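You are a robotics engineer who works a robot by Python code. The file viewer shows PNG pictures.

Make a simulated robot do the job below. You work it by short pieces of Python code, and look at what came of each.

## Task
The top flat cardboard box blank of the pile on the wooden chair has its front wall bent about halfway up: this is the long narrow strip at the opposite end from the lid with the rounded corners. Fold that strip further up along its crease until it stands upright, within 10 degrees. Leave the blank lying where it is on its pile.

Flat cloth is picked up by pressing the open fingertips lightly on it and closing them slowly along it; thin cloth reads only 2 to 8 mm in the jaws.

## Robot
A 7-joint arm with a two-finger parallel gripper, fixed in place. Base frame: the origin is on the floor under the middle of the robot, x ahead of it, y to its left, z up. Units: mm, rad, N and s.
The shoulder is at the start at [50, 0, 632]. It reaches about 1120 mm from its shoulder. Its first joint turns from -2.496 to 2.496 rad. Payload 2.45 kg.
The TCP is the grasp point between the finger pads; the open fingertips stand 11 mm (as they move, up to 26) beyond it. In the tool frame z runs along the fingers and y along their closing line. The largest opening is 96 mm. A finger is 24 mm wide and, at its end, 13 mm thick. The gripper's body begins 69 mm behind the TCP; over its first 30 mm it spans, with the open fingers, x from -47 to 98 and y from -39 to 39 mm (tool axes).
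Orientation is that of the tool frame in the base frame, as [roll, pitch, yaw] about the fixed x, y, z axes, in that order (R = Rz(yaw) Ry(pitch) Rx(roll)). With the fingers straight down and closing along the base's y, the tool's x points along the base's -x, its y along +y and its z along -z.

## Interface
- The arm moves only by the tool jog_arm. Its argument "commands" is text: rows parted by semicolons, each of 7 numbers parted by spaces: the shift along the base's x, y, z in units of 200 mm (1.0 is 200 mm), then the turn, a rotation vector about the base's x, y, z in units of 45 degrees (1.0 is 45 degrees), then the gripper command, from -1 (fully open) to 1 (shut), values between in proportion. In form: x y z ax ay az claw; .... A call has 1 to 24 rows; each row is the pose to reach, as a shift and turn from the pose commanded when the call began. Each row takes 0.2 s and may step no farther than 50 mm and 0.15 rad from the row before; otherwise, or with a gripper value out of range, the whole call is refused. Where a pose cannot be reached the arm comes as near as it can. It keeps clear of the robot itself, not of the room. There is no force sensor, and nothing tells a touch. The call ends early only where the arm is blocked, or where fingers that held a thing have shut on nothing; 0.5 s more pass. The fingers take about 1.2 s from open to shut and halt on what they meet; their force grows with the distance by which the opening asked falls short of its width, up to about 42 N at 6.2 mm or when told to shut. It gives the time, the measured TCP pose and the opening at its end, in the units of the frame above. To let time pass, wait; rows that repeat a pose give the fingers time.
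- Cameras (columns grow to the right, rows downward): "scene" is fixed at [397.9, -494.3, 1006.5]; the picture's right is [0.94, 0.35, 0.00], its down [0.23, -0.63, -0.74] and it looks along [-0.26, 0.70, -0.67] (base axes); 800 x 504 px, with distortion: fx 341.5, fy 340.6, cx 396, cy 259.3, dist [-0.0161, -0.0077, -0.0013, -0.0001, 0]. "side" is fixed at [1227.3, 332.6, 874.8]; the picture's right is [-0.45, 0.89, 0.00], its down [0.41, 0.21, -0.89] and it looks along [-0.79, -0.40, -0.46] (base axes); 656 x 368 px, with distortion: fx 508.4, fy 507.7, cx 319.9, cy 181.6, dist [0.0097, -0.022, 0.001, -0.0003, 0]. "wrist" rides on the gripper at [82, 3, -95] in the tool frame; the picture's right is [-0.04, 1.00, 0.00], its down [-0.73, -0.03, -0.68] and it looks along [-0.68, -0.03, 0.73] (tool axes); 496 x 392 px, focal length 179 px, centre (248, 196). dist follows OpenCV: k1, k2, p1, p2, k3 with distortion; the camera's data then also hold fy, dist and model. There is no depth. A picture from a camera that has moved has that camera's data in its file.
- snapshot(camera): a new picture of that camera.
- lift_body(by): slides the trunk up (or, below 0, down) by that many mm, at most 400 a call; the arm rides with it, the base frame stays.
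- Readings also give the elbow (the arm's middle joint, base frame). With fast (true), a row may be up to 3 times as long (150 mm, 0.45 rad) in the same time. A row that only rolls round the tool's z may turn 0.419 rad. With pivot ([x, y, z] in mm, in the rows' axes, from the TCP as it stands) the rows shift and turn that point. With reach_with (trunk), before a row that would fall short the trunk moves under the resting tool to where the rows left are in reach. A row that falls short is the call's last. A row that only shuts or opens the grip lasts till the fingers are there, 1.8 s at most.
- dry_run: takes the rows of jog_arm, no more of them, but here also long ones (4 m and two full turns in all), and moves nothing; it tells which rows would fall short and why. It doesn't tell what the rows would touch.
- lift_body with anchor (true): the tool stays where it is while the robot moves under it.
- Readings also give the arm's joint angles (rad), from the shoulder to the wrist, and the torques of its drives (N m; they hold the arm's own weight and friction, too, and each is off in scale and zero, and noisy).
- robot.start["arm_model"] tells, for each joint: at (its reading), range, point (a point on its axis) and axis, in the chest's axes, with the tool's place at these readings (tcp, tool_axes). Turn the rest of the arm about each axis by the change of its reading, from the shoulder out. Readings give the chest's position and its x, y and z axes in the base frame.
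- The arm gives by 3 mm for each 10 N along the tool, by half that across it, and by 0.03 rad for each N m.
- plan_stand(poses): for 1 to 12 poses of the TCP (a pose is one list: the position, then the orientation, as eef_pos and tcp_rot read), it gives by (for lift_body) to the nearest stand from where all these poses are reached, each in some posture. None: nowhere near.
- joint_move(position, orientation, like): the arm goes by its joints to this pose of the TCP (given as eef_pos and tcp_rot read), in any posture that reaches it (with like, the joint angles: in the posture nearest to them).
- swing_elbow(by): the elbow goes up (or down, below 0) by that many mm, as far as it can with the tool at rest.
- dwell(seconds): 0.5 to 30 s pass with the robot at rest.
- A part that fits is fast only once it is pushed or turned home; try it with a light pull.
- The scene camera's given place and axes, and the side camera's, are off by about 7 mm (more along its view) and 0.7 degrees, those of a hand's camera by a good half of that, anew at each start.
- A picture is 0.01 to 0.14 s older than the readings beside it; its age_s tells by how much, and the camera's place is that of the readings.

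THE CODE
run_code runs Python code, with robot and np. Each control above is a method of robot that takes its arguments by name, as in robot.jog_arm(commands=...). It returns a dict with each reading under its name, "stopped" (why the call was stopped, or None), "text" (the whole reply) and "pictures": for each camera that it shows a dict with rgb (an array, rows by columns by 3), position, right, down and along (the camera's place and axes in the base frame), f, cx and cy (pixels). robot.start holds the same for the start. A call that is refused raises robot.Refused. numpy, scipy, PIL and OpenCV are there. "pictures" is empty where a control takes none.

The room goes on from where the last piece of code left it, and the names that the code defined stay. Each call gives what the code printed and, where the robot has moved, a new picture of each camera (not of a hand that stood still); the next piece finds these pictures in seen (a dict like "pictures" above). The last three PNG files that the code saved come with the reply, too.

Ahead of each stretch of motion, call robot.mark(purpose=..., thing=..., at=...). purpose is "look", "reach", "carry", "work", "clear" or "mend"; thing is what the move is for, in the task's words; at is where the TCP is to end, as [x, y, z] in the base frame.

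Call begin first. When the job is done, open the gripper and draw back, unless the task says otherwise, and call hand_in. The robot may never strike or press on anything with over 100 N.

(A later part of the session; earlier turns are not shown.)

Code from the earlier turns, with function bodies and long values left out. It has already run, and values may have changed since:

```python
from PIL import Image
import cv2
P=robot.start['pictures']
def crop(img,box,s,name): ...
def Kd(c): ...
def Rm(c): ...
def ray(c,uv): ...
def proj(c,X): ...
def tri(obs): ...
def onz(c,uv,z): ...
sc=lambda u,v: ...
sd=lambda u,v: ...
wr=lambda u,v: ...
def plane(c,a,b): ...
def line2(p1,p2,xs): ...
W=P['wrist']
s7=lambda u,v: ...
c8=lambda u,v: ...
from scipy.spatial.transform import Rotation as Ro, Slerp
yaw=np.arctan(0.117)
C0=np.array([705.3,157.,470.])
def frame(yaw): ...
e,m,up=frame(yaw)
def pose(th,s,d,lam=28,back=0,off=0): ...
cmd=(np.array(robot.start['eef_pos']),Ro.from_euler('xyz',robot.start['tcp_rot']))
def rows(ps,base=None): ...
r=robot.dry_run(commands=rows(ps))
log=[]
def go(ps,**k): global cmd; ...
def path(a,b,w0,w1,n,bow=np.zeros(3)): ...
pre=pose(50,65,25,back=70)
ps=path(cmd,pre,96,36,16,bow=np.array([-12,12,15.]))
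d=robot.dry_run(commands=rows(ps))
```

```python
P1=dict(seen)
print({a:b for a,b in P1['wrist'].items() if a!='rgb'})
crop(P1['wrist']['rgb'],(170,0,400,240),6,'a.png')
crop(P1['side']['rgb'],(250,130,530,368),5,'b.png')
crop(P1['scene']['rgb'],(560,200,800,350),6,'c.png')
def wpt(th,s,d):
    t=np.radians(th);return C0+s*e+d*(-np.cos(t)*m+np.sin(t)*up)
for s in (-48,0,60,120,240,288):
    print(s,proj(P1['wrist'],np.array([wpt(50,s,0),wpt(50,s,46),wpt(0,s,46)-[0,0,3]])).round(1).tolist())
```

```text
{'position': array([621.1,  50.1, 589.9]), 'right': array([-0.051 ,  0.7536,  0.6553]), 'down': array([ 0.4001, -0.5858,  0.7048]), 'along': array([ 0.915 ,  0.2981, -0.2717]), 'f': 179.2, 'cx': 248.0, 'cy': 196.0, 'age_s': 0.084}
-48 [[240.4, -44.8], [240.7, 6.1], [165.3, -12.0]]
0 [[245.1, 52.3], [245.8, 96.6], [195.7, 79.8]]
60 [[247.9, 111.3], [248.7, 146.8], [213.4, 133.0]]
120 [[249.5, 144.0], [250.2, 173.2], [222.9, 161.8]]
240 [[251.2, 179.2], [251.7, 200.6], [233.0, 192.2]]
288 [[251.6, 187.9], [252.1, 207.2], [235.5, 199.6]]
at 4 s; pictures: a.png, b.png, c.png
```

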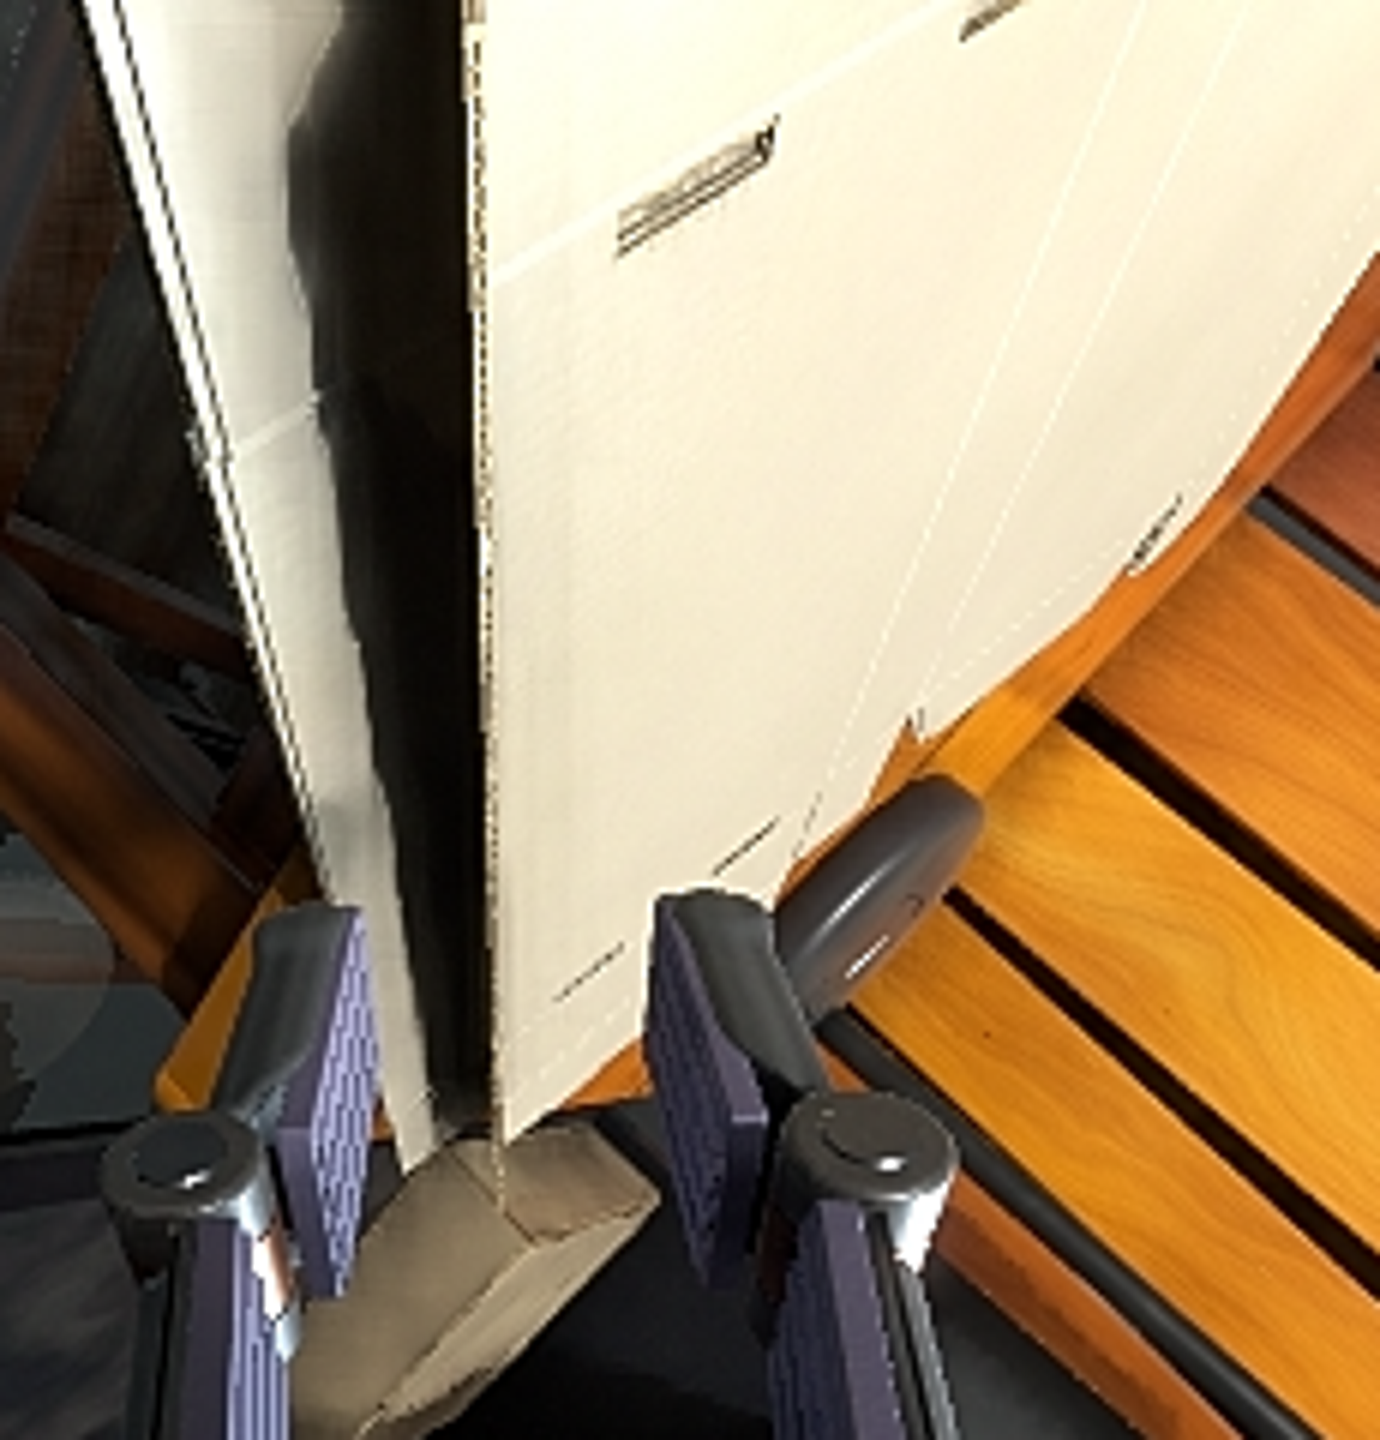

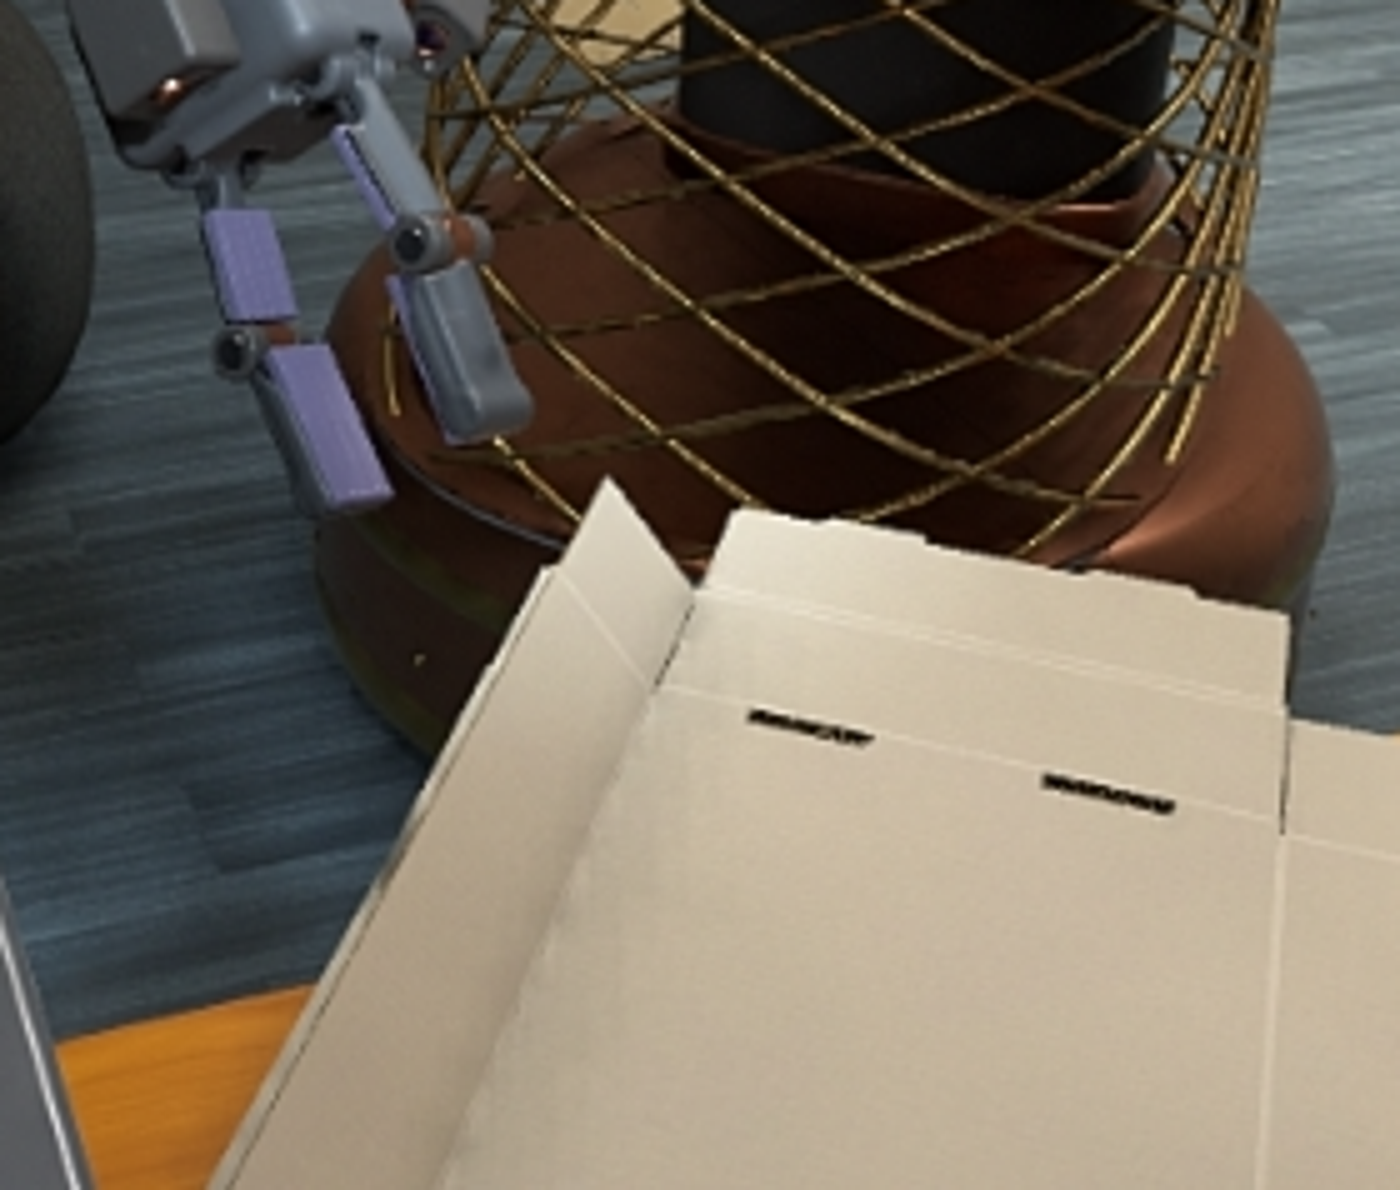

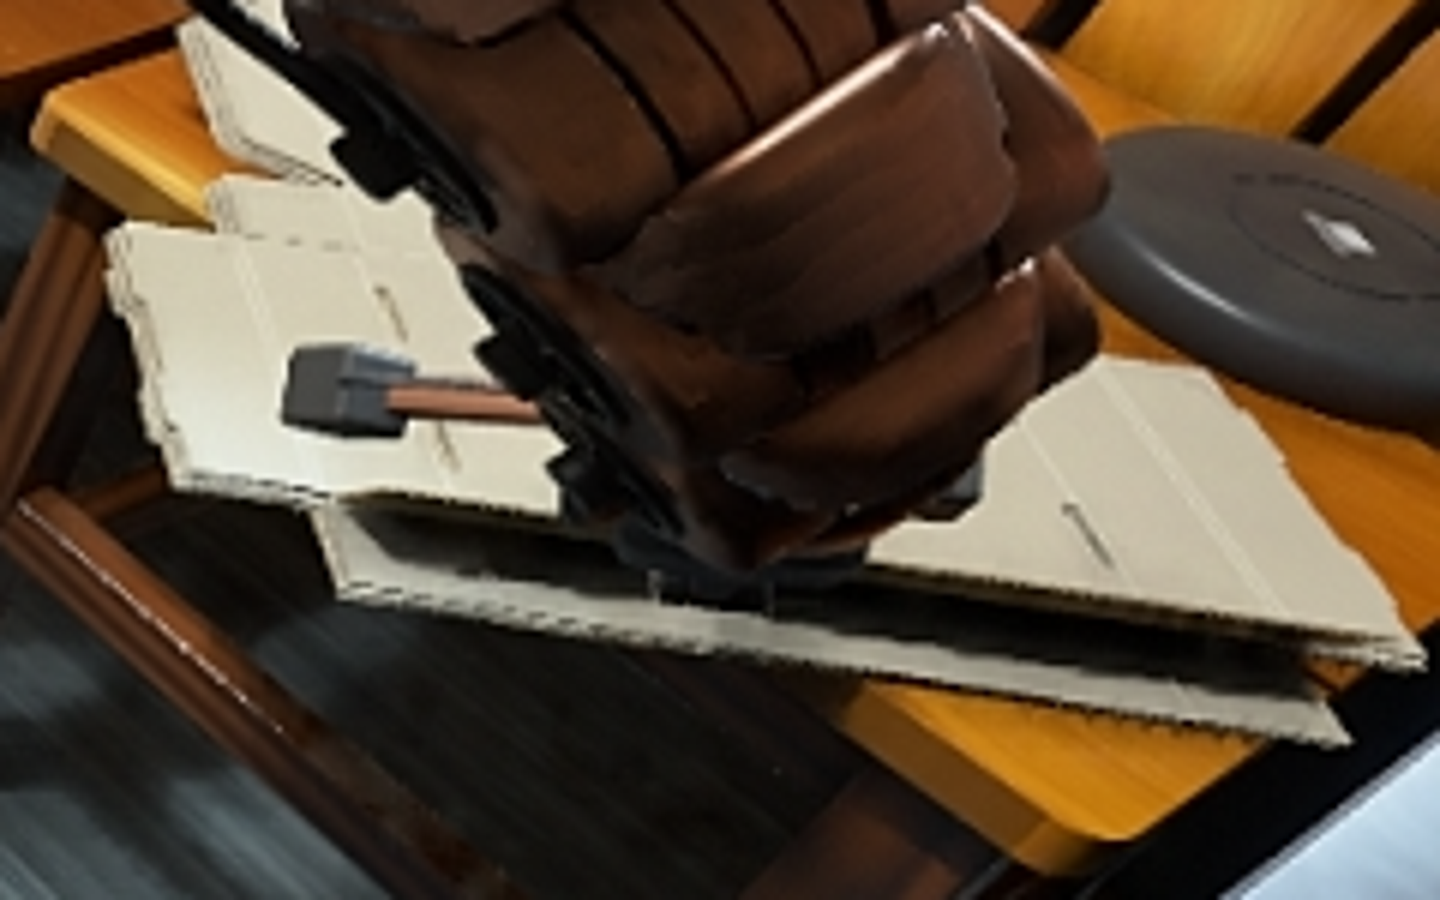

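```python
from scipy.optimize import least_squares
s5=lambda u,v:('side',(250+u/5-.5,130+v/5-.5))
s3=lambda u,v:('side',sd(u,v)[1])
S7=lambda u,v:('side',s7(u,v))
s6=lambda u,v:('side',(100+u/6-.5,v/6-.5))
c6=lambda u,v:('scene',(560+u/6-.5,200+v/6-.5))
C8=lambda u,v:('scene',c8(u,v))
w0=lambda u,v:('w0',wr(u,v)[1])
w1=lambda u,v:('w1',(170+u/6-.5,v/6-.5))
T={'w0':(np.array(robot.start['eef_pos']),Ro.from_euler('xyz',robot.start['tcp_rot']).as_matrix()),'w1':(np.array(log[0]['eef_pos']),Ro.from_euler('xyz',log[0]['tcp_rot']).as_matrix())}
cams={'side':P['side'],'scene':P['scene'],'w0':P['wrist'],'w1':P1['wrist']}
init=dict(x=705,y=157,z=470,yaw=0.117,L=235,D=158,H=46,th=50,ear=48,so=2,t1=28,t2=58,fl=96,ft=3,fb=155,be=50,bt=200,tip=24,pw=11)
names=list(init)
def corr(c,k,q,Tk=None):
    c=dict(c)
    if k=='side': dp,dr=q[0:3],q[3:6]
    elif k=='scene': dp,dr=q[6:9],q[9:12]
    else:
        Rk=(Tk or T[k])[1]; dp,dr=Rk@q[12:15],Rk@q[15:18]
    Rr=Ro.from_rotvec(dr).as_matrix()
    c['position']=c['position']+dp
    for a in('right','down','along'): c[a]=Rr@c[a]
    return c
def model(p):
    E,M,U=frame(p['yaw']);O=np.array([p['x'],p['y'],p['z']])
    B=lambda s,t:O+s*E+t*M
    def Wl(s,d,th=None):
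        t=np.radians(p['th'] if th is None else th);return O-1.3*U+s*E+d*(-np.cos(t)*M+np.sin(t)*U)
    return B,Wl
def obs(p):
    B,Wl=model(p);D=p['D'];L=p['L'];so=p['so']
    F=lambda k,v:T[k][0]+T[k][1]@np.array(v)
    pw=p['pw'];tp=p['tip']
    pts=[(B(so,p['t1']),[s5(750,717),w1(618,233),w0(398,482),c6(458,468)]),
    (B(so,p['t2']),[s5(873,739),w1(775,138),w0(473,473)]),
    (B(so,D-p['t2']),[s5(1043,780),w1(963,26),w0(577,463),c6(407,338)]),
    (B(so,D-p['t1']),[s5(1174,807),w0(654,455),c6(380,288)]),
    (B(L-so,p['t1']),[w1(556,1000),c6(1112,567),w0(228,738)]),
    (B(L-so,p['t2']),[w1(624,944),c6(1068,505),w0(280,735)]),
    (B(L-so,D-p['t2']),[w1(714,874),C8(876,167),w0(358,727)]),
    (B(L-so,D-p['t1']),[w1(777,820),C8(820,92),w0(412,723)]),
    (B(-p['fl'],p['ft']),[s5(735,510),c6(183,470),w0(452,312)]),
    (B(-p['fl'],D-p['ft']),[s5(1288,615),c6(122,224)]),
    (B(L+p['fl'],D-p['ft']),[c6(1208,368)]),
    (B(-p['be'],p['bt']),[s3(881,243),c6(222,176)]),
    (B(0,0),[s5(657,686)]),(B(0,D),[s5(1283,833),w0(722,443)]),
    (Wl(-p['ear'],p['H']),[S7(638,70),c6(368,490)]),
    (Wl(0,p['H']),[S7(568,203)]),
    (Wl(L+p['ear'],p['H']),[w1(501,1212)]),
    (F('w1',[-pw,-17.65,tp]),[s5(333,502),w1(381,1050)]),(F('w1',[pw,-17.65,tp]),[s5(393,495),w1(360,908)]),
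    (F('w1',[-pw,17.65,tp]),[s5(447,443),w1(643,1040)]),(F('w1',[pw,17.65,tp]),[w1(658,900)]),
    (F('w0',[-pw,-47.85,11]),[s6(680,286)]),(F('w0',[pw,-47.85,11]),[s6(731,272),('w0',(553/3-.5,495/3-.5))]),(F('w0',[pw,47.85,11]),[('w0',(987/3-.5,478/3-.5))])]
    lines=[((Wl(0,p['H']),Wl(200,p['H'])),[S7(112,1068),C8(285,289),C8(1180,427),w1(478,200),w1(485,600),w1(495,1000)]),
    ((B(0,0),B(200,0)),[S7(405,1068),s5(540,945)]),
    ((B(0,D),B(200,D)),[s5(1260,1185),w1(1145,0),w1(965,440),w1(850,720)]),
    ((B(0,0),B(0,100)),[w1(500,277),w1(600,217),w1(900,30)])]
    return pts,lines
def res(v,show=False):
    q=v[:18];p=dict(zip(names,v[18:]));cs={k:corr(c,k,q) for k,c in cams.items()}
    pts,lines=obs(p);r=[]
    for X,os_ in pts:
        for k,uv in os_:
            d=proj(cs[k],X)[0]-uv;r+=list(d/0.6)
            if show and np.abs(d).max()>1:print(k,np.round(uv,1),d.round(1))
    for (A,B_),os_ in lines:
        for k,uv in os_:
            o,rr=ray(cs[k],uv);n=np.cross(A-o,B_-o);n/=np.linalg.norm(n);d=n@rr*cs[k]['f']/(rr@cs[k]['along']);r.append(d/0.5)
            if show and abs(d)>.7:print('L',k,np.round(uv,1),round(d,1))
    sg=np.array([5]*3+[.009]*3+[5]*3+[.009]*3+[2.5]*3+[.005]*3)
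    return np.r_[r,q/sg,(v[18:]-np.array(list(init.values())))/50]
sol=least_squares(res,np.r_[np.zeros(18),list(init.values())],loss='soft_l1',x_scale='jac')
res(sol.x,True)
sdv=np.sqrt(np.diag(np.linalg.inv(sol.jac.T@sol.jac)))
q=sol.x[:18];pm=dict(zip(names,sol.x[18:]))
print(q.round(4));print({k:(round(v,3),round(s,3)) for (k,v),s in zip(pm.items(),sdv[18:])})
```

```text
scene [635.8 277.5] [-1.1  0.2]
w1 [330.    3.8] [ 0.4 -1. ]
scene [627.3 255.8] [-1.   0.2]
side [506.1 296.1] [ 0.1 -1.8]
side [316.1 229.9] [ 1.7 -0. ]
w1 [233.  174.5] [1.2 0. ]
w1 [229.5 150.8] [2.2 0.1]
w0 [183.8 164.5] [-1.6 -0.6]
w0 [328.5 158.8] [-2.2  0.3]
[ 5.9016e+00  4.1459e+00 -6.0539e+00  3.1000e-03 -2.0000e-03 -6.0000e-04
  2.2459e+00  2.8550e+00 -6.6408e+00 -1.5000e-03  5.6000e-03 -4.1000e-03
 -5.8403e+00 -6.3163e+00  2.8511e+00 -1.9000e-03  6.3000e-03 -2.9000e-03]
{'x': (np.float64(711.92), np.float64(0.974)), 'y': (np.float64(162.445), np.float64(0.938)), 'z': (np.float64(462.288), np.float64(1.083)), 'yaw': (np.float64(0.116), np.float64(0.002)), 'L': (np.float64(230.285), np.float64(1.672)), 'D': (np.float64(157.436), np.float64(1.225)), 'H': (np.float64(42.764), np.float64(0.673)), 'th': (np.float64(49.269), np.float64(0.674)), 'ear': (np.float64(49.021), np.float64(1.299)), 'so': (np.float64(3.948), np.float64(0.477)), 't1': (np.float64(25.314), np.float64(0.556)), 't2': (np.float64(57.327), np.float64(0.629)), 'fl': (np.float64(92.356), np.float64(1.026)), 'ft': (np.float64(1.944), np.float64(0.769)), 'fb': (np.float64(155.0), np.float64(50.0)), 'be': (np.float64(44.733), np.float64(1.371)), 'bt': (np.float64(200.325), np.float64(1.495)), 'tip': (np.float64(31.535), np.float64(0.924)), 'pw': (np.float64(10.778), np.float64(0.306))}
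at 4 s; pictures: none, as the robot has not moved
```

```python
crop(P1['wrist']['rgb'],(195,135,315,235),12,'a.png')
crop(P['wrist']['rgb'],(140,140,380,250),6,'b.png')
crop(P1['side']['rgb'],(280,160,370,240),14,'c.png')
for k in('w0','w1'):
    print(T[k][1].T@(cams[k]['position']-T[k][0]), (Rm(cams[k])@T[k][1]).round(4))
```

```text
[ 80.09720046   4.80389051 -95.19716968] [[-3.970e-02  9.992e-01  5.000e-04]
 [-7.336e-01 -2.880e-02 -6.790e-01]
 [-6.785e-01 -2.730e-02  7.341e-01]]
[ 81.69561567   2.82579218 -92.88245948] [[-0.0395  0.9992 -0.002 ]
 [-0.7328 -0.0304 -0.6797]
 [-0.6792 -0.0254  0.7335]]
at 4 s; pictures: a.png, b.png, c.png
```

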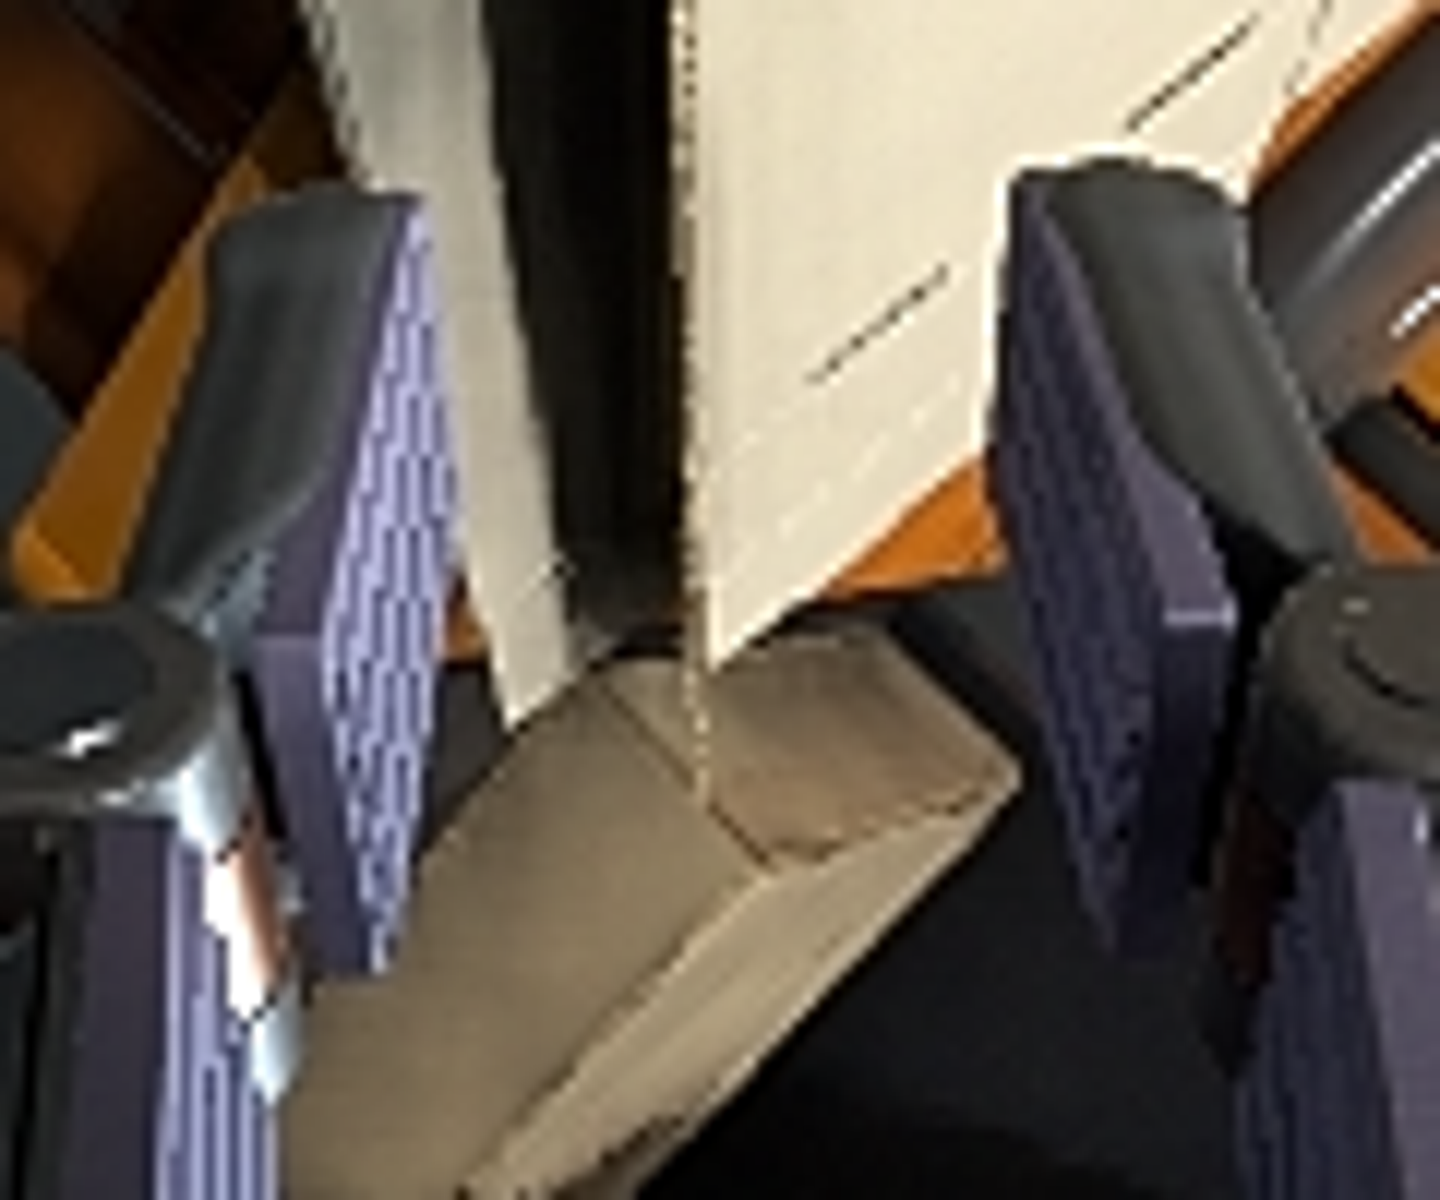

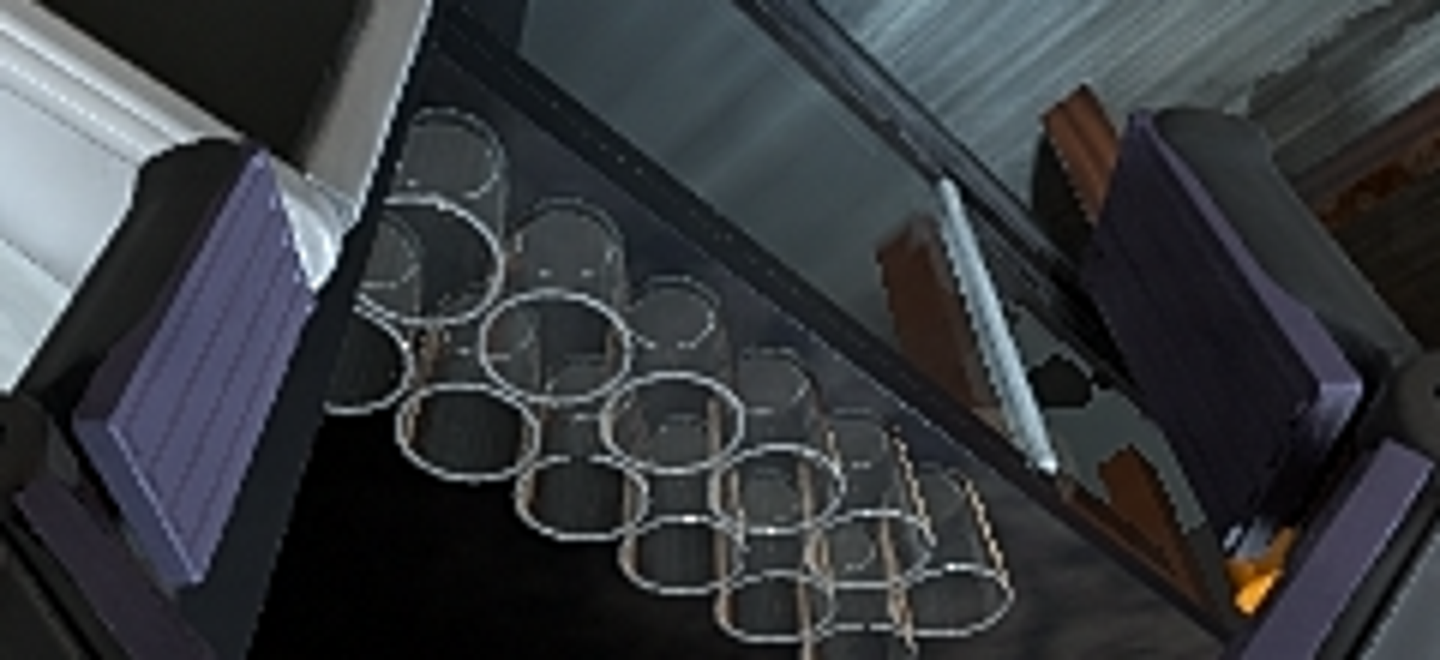

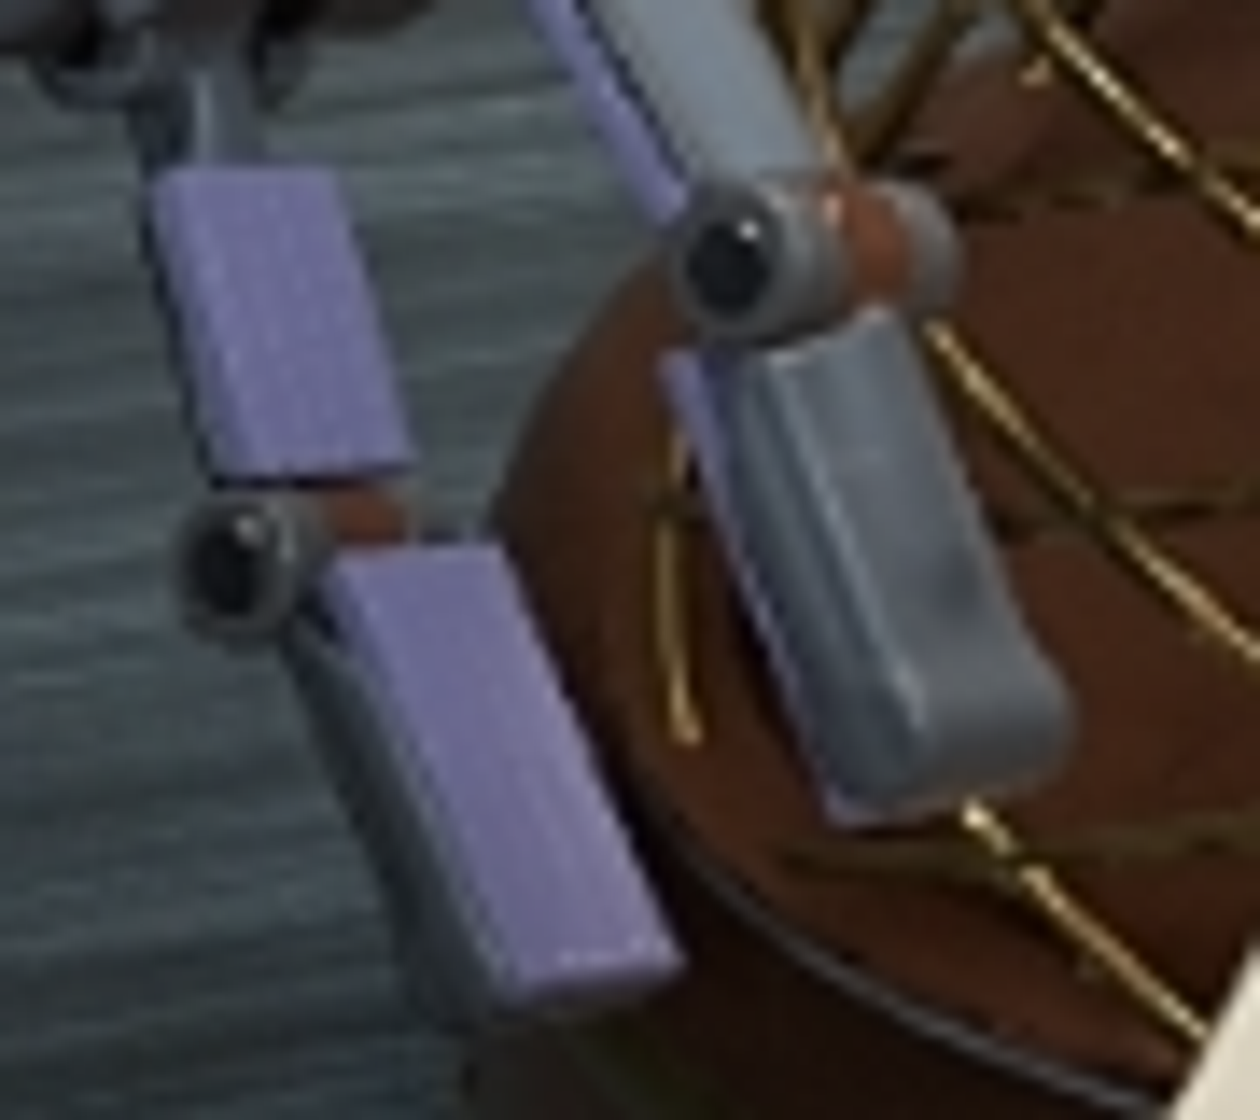

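```python
w12=lambda u,v:('w1',(195+u/12-.5,135+v/12-.5))
w06=lambda u,v:('w0',(140+u/6-.5,140+v/6-.5))
s14=lambda u,v:('side',(280+u/14-.5,160+v/14-.5))
Rhe=Ro.from_matrix(Rm(P['wrist'])@T['w0'][1]).as_matrix(); phe=np.array([82,3,-95.])
def wcam(Tk):
    A=Rhe@Tk[1].T
    return dict(position=Tk[0]+Tk[1]@phe,right=A[0],down=A[1],along=A[2],f=179.2,cx=248.,cy=196.)
cams['w0']=wcam(T['w0']);cams['w1']=wcam(T['w1'])
obs_old=obs
def obs(p):
    pts,lines=obs_old(p);pts=pts[:-7]
    F=lambda k,v:T[k][0]+T[k][1]@np.array(v)
    pw=p['pw'];tp=p['tip'];pl=p['pl'];t0=p['tip0'];g=p['g1'];g0=p['g0']
    pts+=[(F('w1',[-pw,-g,tp]),[s14(520,985),w12(467,478)]),(F('w1',[pw,-g,tp]),[s14(682,958),w12(425,198)]),
     (F('w1',[-pw,-g,tp-pl]),[s14(352,566),w12(392,970)]),(F('w1',[pw,-g,tp-pl]),[s14(500,545),w12(322,638)]),
     (F('w1',[-pw,g,tp]),[s14(835,825),w12(985,455)]),(F('w1',[pw,g,tp]),[w12(1010,177)]),
     (F('w1',[-pw,g,tp-pl]),[s14(662,358),w12(1110,958)]),(F('w1',[pw,g,tp-pl]),[w12(1168,620)]),
     (F('w0',[-pw,-g0,t0]),[s6(680,286),w06(316,293)]),(F('w0',[pw,-g0,t0]),[s6(731,272),w06(266,151)]),
     (F('w0',[-pw,-g0,t0-pl]),[w06(201,582)]),(F('w0',[pw,-g0,t0-pl]),[s6(718,125),w06(107,421)]),
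     (F('w0',[pw,g0,t0]),[w06(1133,114)]),(F('w0',[-pw,g0,t0]),[w06(1085,265)]),(F('w0',[pw,g0,t0-pl]),[w06(1322,386)]),(F('w0',[-pw,g0,t0-pl]),[w06(1228,552)])]
    return pts,lines
init.update(pl=40,tip0=11,g1=17.65,g0=47.85,tip=25.5);names=list(init)
def res2(v):
    p=dict(zip(names,v[18:]));return np.r_[res(v),(p['tip']-25.5)/.2,(p['tip0']-11)/1,(p['g1']-17.65)/.5,(p['g0']-47.85)/.5]
sol=least_squares(res2,np.r_[np.zeros(18),list(init.values())],loss='soft_l1',f_scale=2,x_scale='jac')
res(sol.x,True)
sdv=np.sqrt(np.diag(np.linalg.inv(sol.jac.T@sol.jac)))
q=sol.x[:18];pm=dict(zip(names,sol.x[18:]))
np.set_printoptions(suppress=True)
print(q.round(4));print(', '.join('%s %.3f(%.2f)'%(k,v,s) for (k,v),s in zip(pm.items(),sdv[18:])))
```

```text
w1 [330.    3.8] [ 0.4 -1.1]
side [506.1 296.1] [ 0.2 -1.3]
w1 [233.4 174.3] [-1.6  0.6]
w1 [229.9 151. ] [-1.1 -0.7]
side [304.6 199.9] [ 0.1 -1.5]
w1 [221.3 187.7] [1.7 0.7]
w1 [276.6 172.4] [1. 1.]
w1 [278.7 149.2] [ 1.2 -0.8]
w1 [287.  214.3] [-0.7 -1. ]
w1 [291.8 186.2] [-1.3  0. ]
w0 [192.2 188.3] [-1.3 -0.1]
w0 [183.8 164.7] [-1.2 -1.7]
w0 [157.3 209.7] [2.  0.6]
[ 0.3163 -2.4198 -0.474   0.0078 -0.0061 -0.001   4.2251  4.3679 -5.5815
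 -0.0013  0.007  -0.0038 -8.0211 -5.6567  1.2714 -0.0051  0.0068 -0.0012]
x 710.976(0.71), y 158.883(0.59), z 467.326(0.59), yaw 0.115(0.00), L 227.204(1.38), D 156.759(0.96), H 42.526(0.58), th 49.593(0.57), ear 48.474(1.19), so 3.712(0.41), t1 25.367(0.48), t2 57.173(0.52), fl 92.096(0.87), ft 2.023(0.67), fb 155.000(50.00), be 45.362(1.22), bt 199.257(1.21), tip 25.501(0.20), pw 11.014(0.16), pl 43.283(0.39), tip0 10.247(0.36), g1 18.550(0.21), g0 48.549(0.34)
at 4 s; pictures: none, as the robot has not moved
```

```python
yaw=pm['yaw'];e,m,up=frame(yaw);C0=np.array([pm['x'],pm['y'],pm['z']-1.3])
S,Dg=60,23
g=pose(50,S,Dg)
ps=path(cmd,g,36,14,8)
ps=[(p,R,max(14,36-22*(i+1)/4)) for i,(p,R,w) in enumerate(ps)]
robot.mark(purpose='reach',thing='front wall of the top box blank',at=[float(v) for v in g[0]])
r=go(ps)
```

```text
time_s: 6.1
eef_pos: [762.2, 136.4, 502.5]
tcp_rot: [2.381, 0.369, 2.925]
width: 13.6
joint angles: [-0.607, 0.421, 0.524, 0.215, 0.744, 0.295, -0.857]
joint torques: [-0.74, -17.93, -2.98, -4.8, 1.36, 0.18, 0.0]
elbow: [483.9, -10.8, 824.0]
joints allow a turn about the tool's z of: [4.014, -2.094]
trunk travel left (down, up): [-292.0, 348.0]
chest position: [-0.4, 0.3, 717.9]
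chest axes: [[1.0, 0.0, -0.0001], [0.0, 1.0, -0.0001], [0.0001, 0.0001, 1.0]]
err [0.4 1.4 1.3] [ 0.02 -0.07 -0.1 ]
at 6 s; pictures: scene, wrist, side
```

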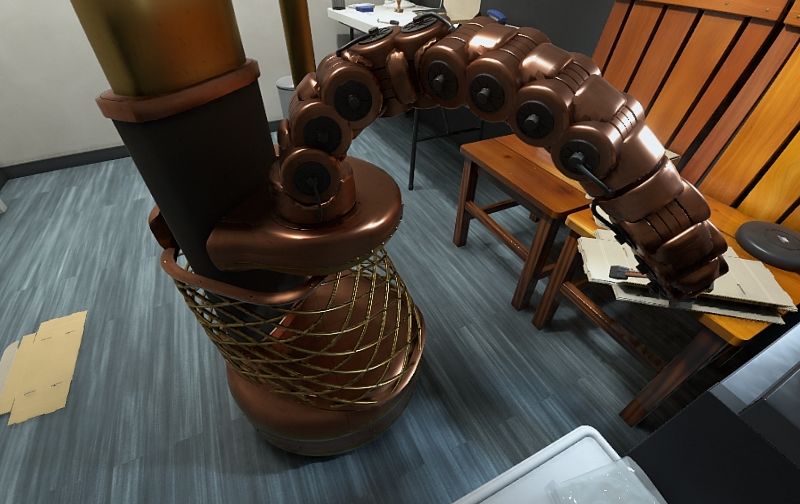

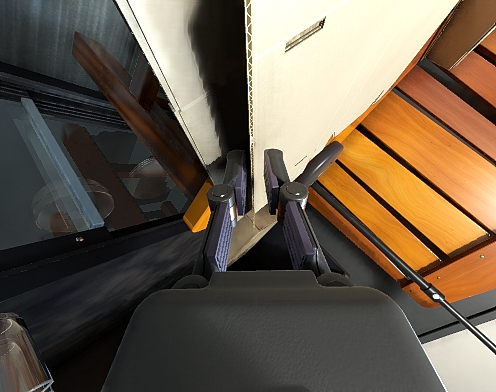

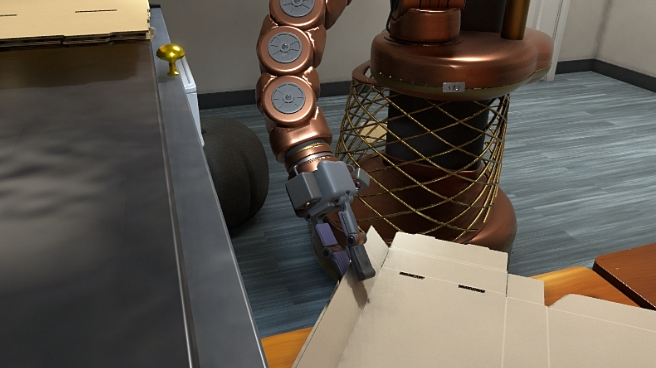

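```python
P2=dict(seen)
def Tof(r): return np.array(r['eef_pos']),Ro.from_euler('xyz',r['tcp_rot']).as_matrix()
T['w2']=Tof(log[-1]);cams['w2']=wcam(T['w2'])
def overlay(img,c,box,s,name,p,ths=()):
    im=np.array(Image.fromarray(img).crop(box).resize(((box[2]-box[0])*s,(box[3]-box[1])*s),Image.BICUBIC))
    B,Wl=model(p);L=p['L'];D=p['D'];H=p['H'];so=p['so'];ea=p['ear']
    def ln(a,b,col):
        X=np.linspace(a,b,max(2,int(np.linalg.norm(a-b)/8)));X=X[(X-c['position'])@c['along']>15]
        if len(X)==0:return
        for u in (proj(c,X)+.5-box[:2])*s:
            if abs(u).max()<5000: cv2.circle(im,tuple(int(v) for v in u),2,col,-1)
    for a,b in [(B(0,0),B(L,0)),(B(0,0),B(0,D)),(B(0,D),B(L,D)),(B(L,0),B(L,D)),(B(-p['fl'],2),B(-p['fl'],D-2)),(B(L+p['fl'],2),B(L+p['fl'],D-2))]: ln(a,b,(0,120,255))
    for s_ in (so,L-so):
        ln(B(s_,p['t1']),B(s_,p['t2']),(0,200,0));ln(B(s_,D-p['t1']),B(s_,D-p['t2']),(0,200,0))
    for th,col in zip(ths,[(255,0,0),(255,0,255),(0,255,255)]):
        for a,b in [((-ea,H),(L+ea,H)),((-ea,0),(-ea,H)),((0,0),(0,H)),((L+ea,0),(L+ea,H))]: ln(Wl(*a,th),Wl(*b,th),col)
    Image.fromarray(im).save(name)
overlay(P2['wrist']['rgb'],corr(cams['w2'],'w2',q),(170,0,400,240),6,'a.png',pm,[pm['th']])
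overlay(P2['side']['rgb'],corr(cams['side'],'side',q),(280,190,460,368),7,'b.png',pm,[pm['th']])
```

```text
at 6 s; pictures: a.png, b.png
```

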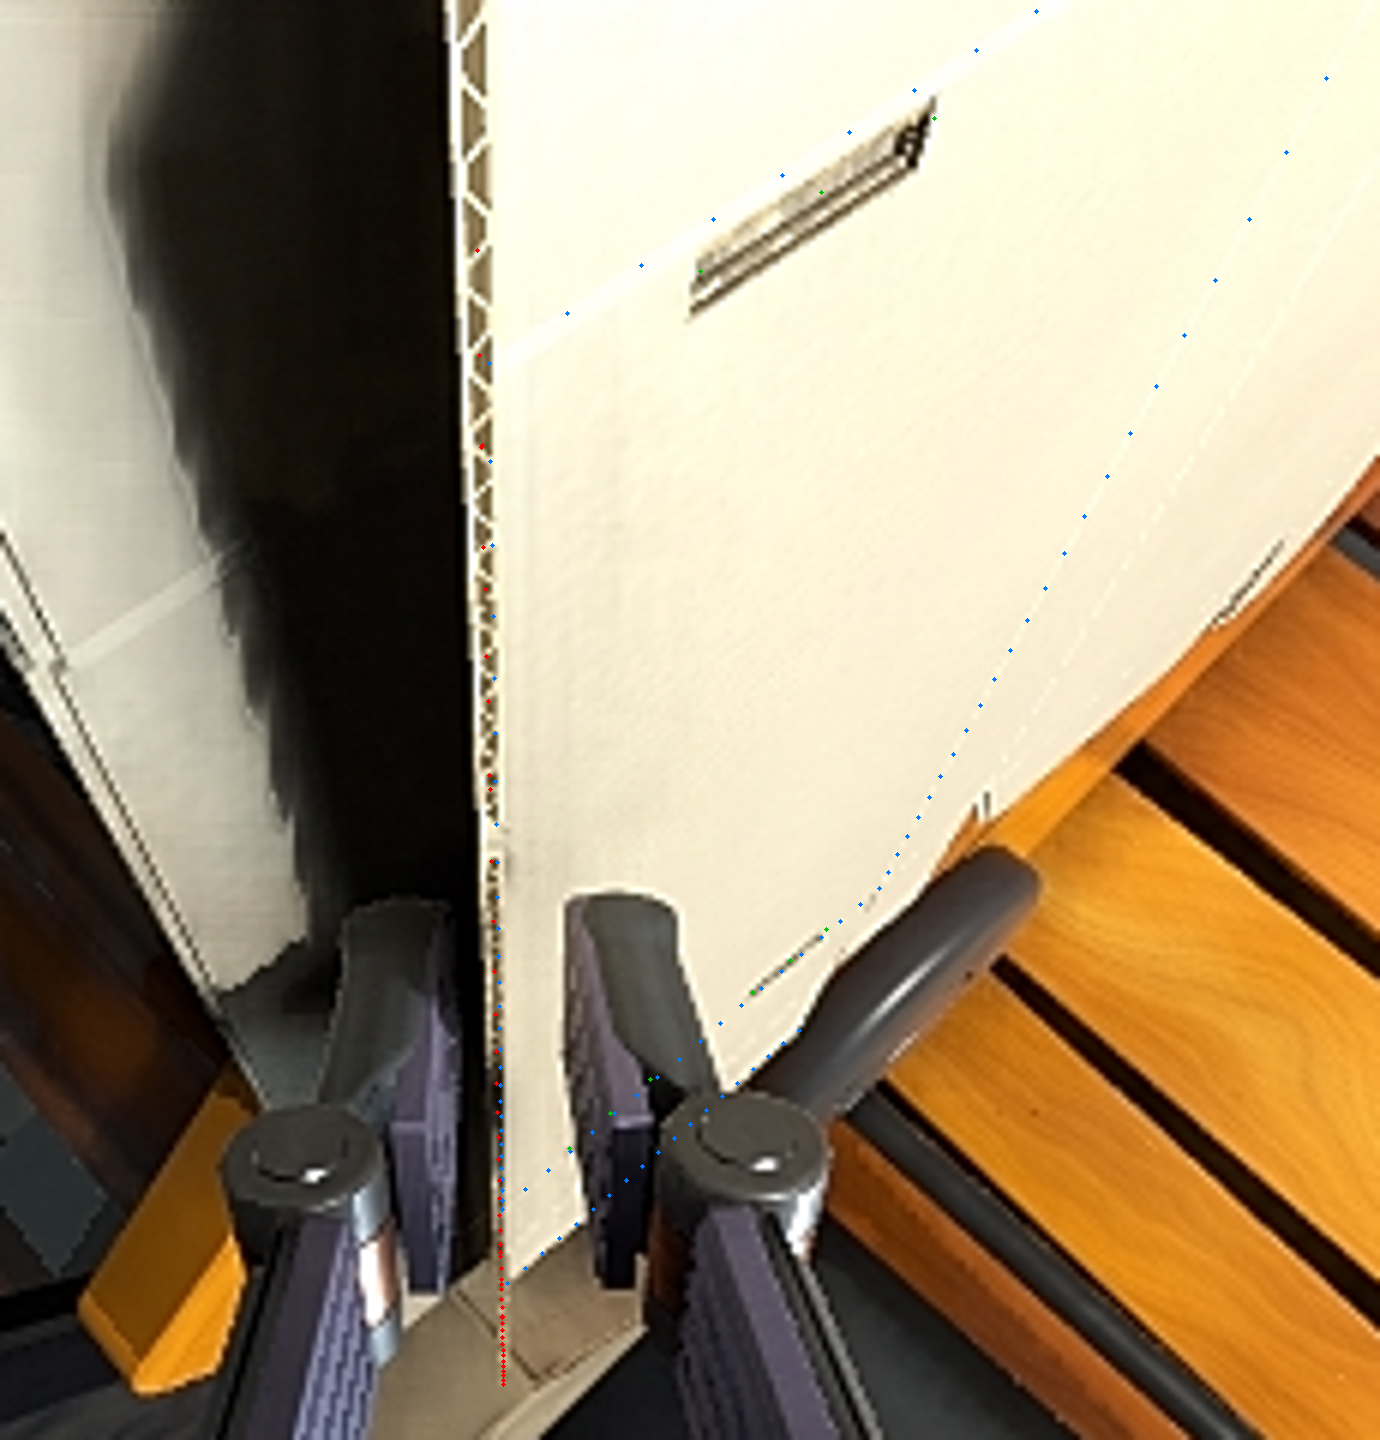

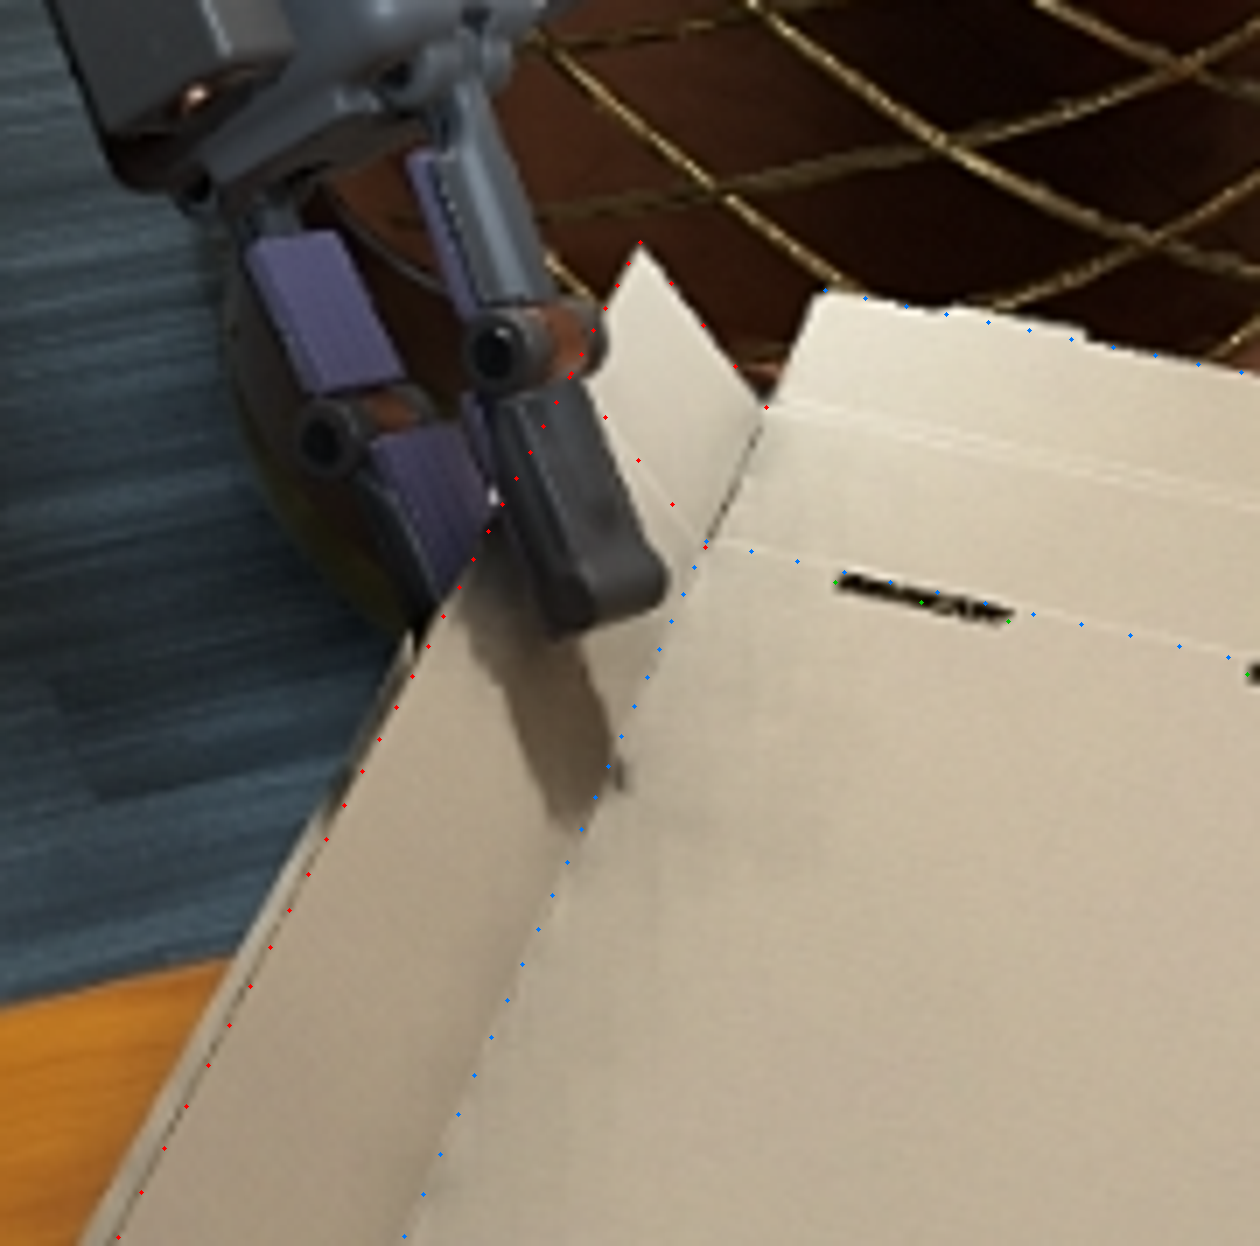

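```python
Dg=21.5
def arc(a,b,n,w=0,off0=0,off1=0):
    out=[]
    for i in range(1,n+1):
        t=i/n;t=t*t*(3-2*t);out.append((*pose(a+(b-a)*t,S,Dg,off=off0+(off1-off0)*t),w))
    return out
g=pose(50,S,Dg,off=-1.0)
ps=[(*g,0),(*g,0),(*g,0)]+arc(50,102,14,0,-1.0,0)
d=robot.dry_run(commands=rows(ps));print(d['text'])
if d['text'].startswith('every'):
    robot.mark(purpose='work',thing='front wall of the top box blank',at=[float(v) for v in ps[-1][0]])
    r=go(ps)
```

```text
every row is in reach
time_s: 9.8
eef_pos: [757.5, 173.1, 510.6]
tcp_rot: [-2.905, 0.478, -2.917]
width: 1.3
joint angles: [0.051, 0.374, -0.34, 0.267, -0.248, 0.175, 0.653]
joint torques: [-0.52, -21.54, 4.29, -4.76, -0.56, -0.96, -0.06]
elbow: [471.3, 154.2, 882.5]
joints allow a turn about the tool's z of: [2.269, -3.665]
trunk travel left (down, up): [-292.0, 348.0]
chest position: [-0.4, 0.3, 717.8]
chest axes: [[1.0, 0.0, 0.0], [0.0, 1.0, -0.0002], [0.0, 0.0002, 1.0]]
err [ 0.1 -0.4  1.1] [-0.01 -0.05 -0.02]
at 10 s; pictures: scene, wrist, side
```

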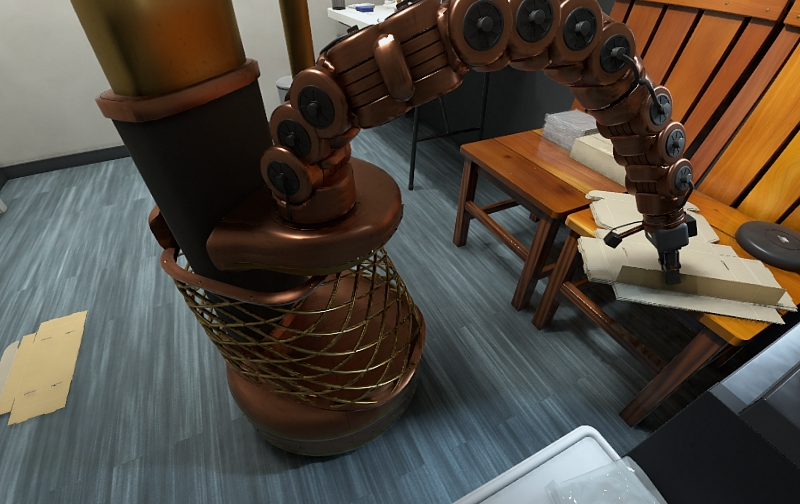

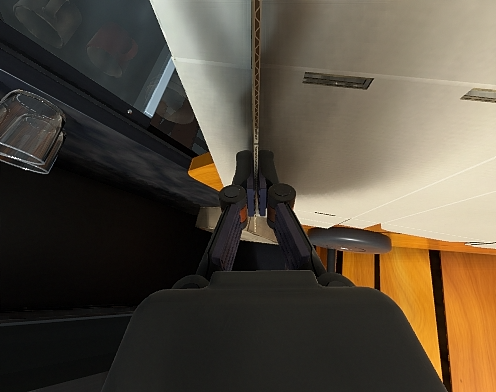

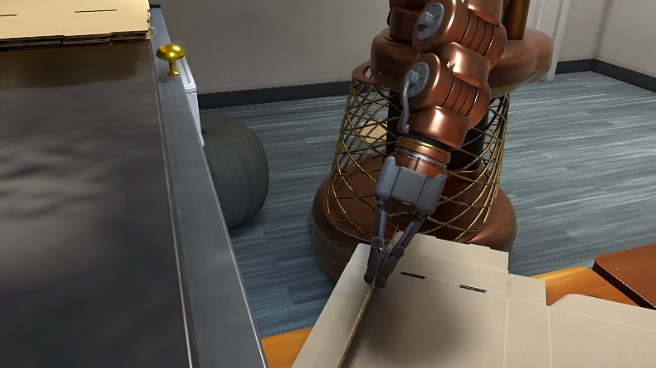

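```python
P3=dict(seen)
T['w3']=Tof(log[-1]);cams['w3']=wcam(T['w3'])
overlay(P3['wrist']['rgb'],corr(cams['w3'],'w3',q),(170,0,400,260),5,'a.png',pm,[102])
overlay(P3['side']['rgb'],corr(cams['side'],'side',q),(280,190,560,368),5,'b.png',pm,[102])
overlay(P3['scene']['rgb'],corr(cams['scene'],'scene',q),(560,180,800,350),6,'c.png',pm,[102])
```

```text
at 10 s; pictures: a.png, b.png, c.png
```

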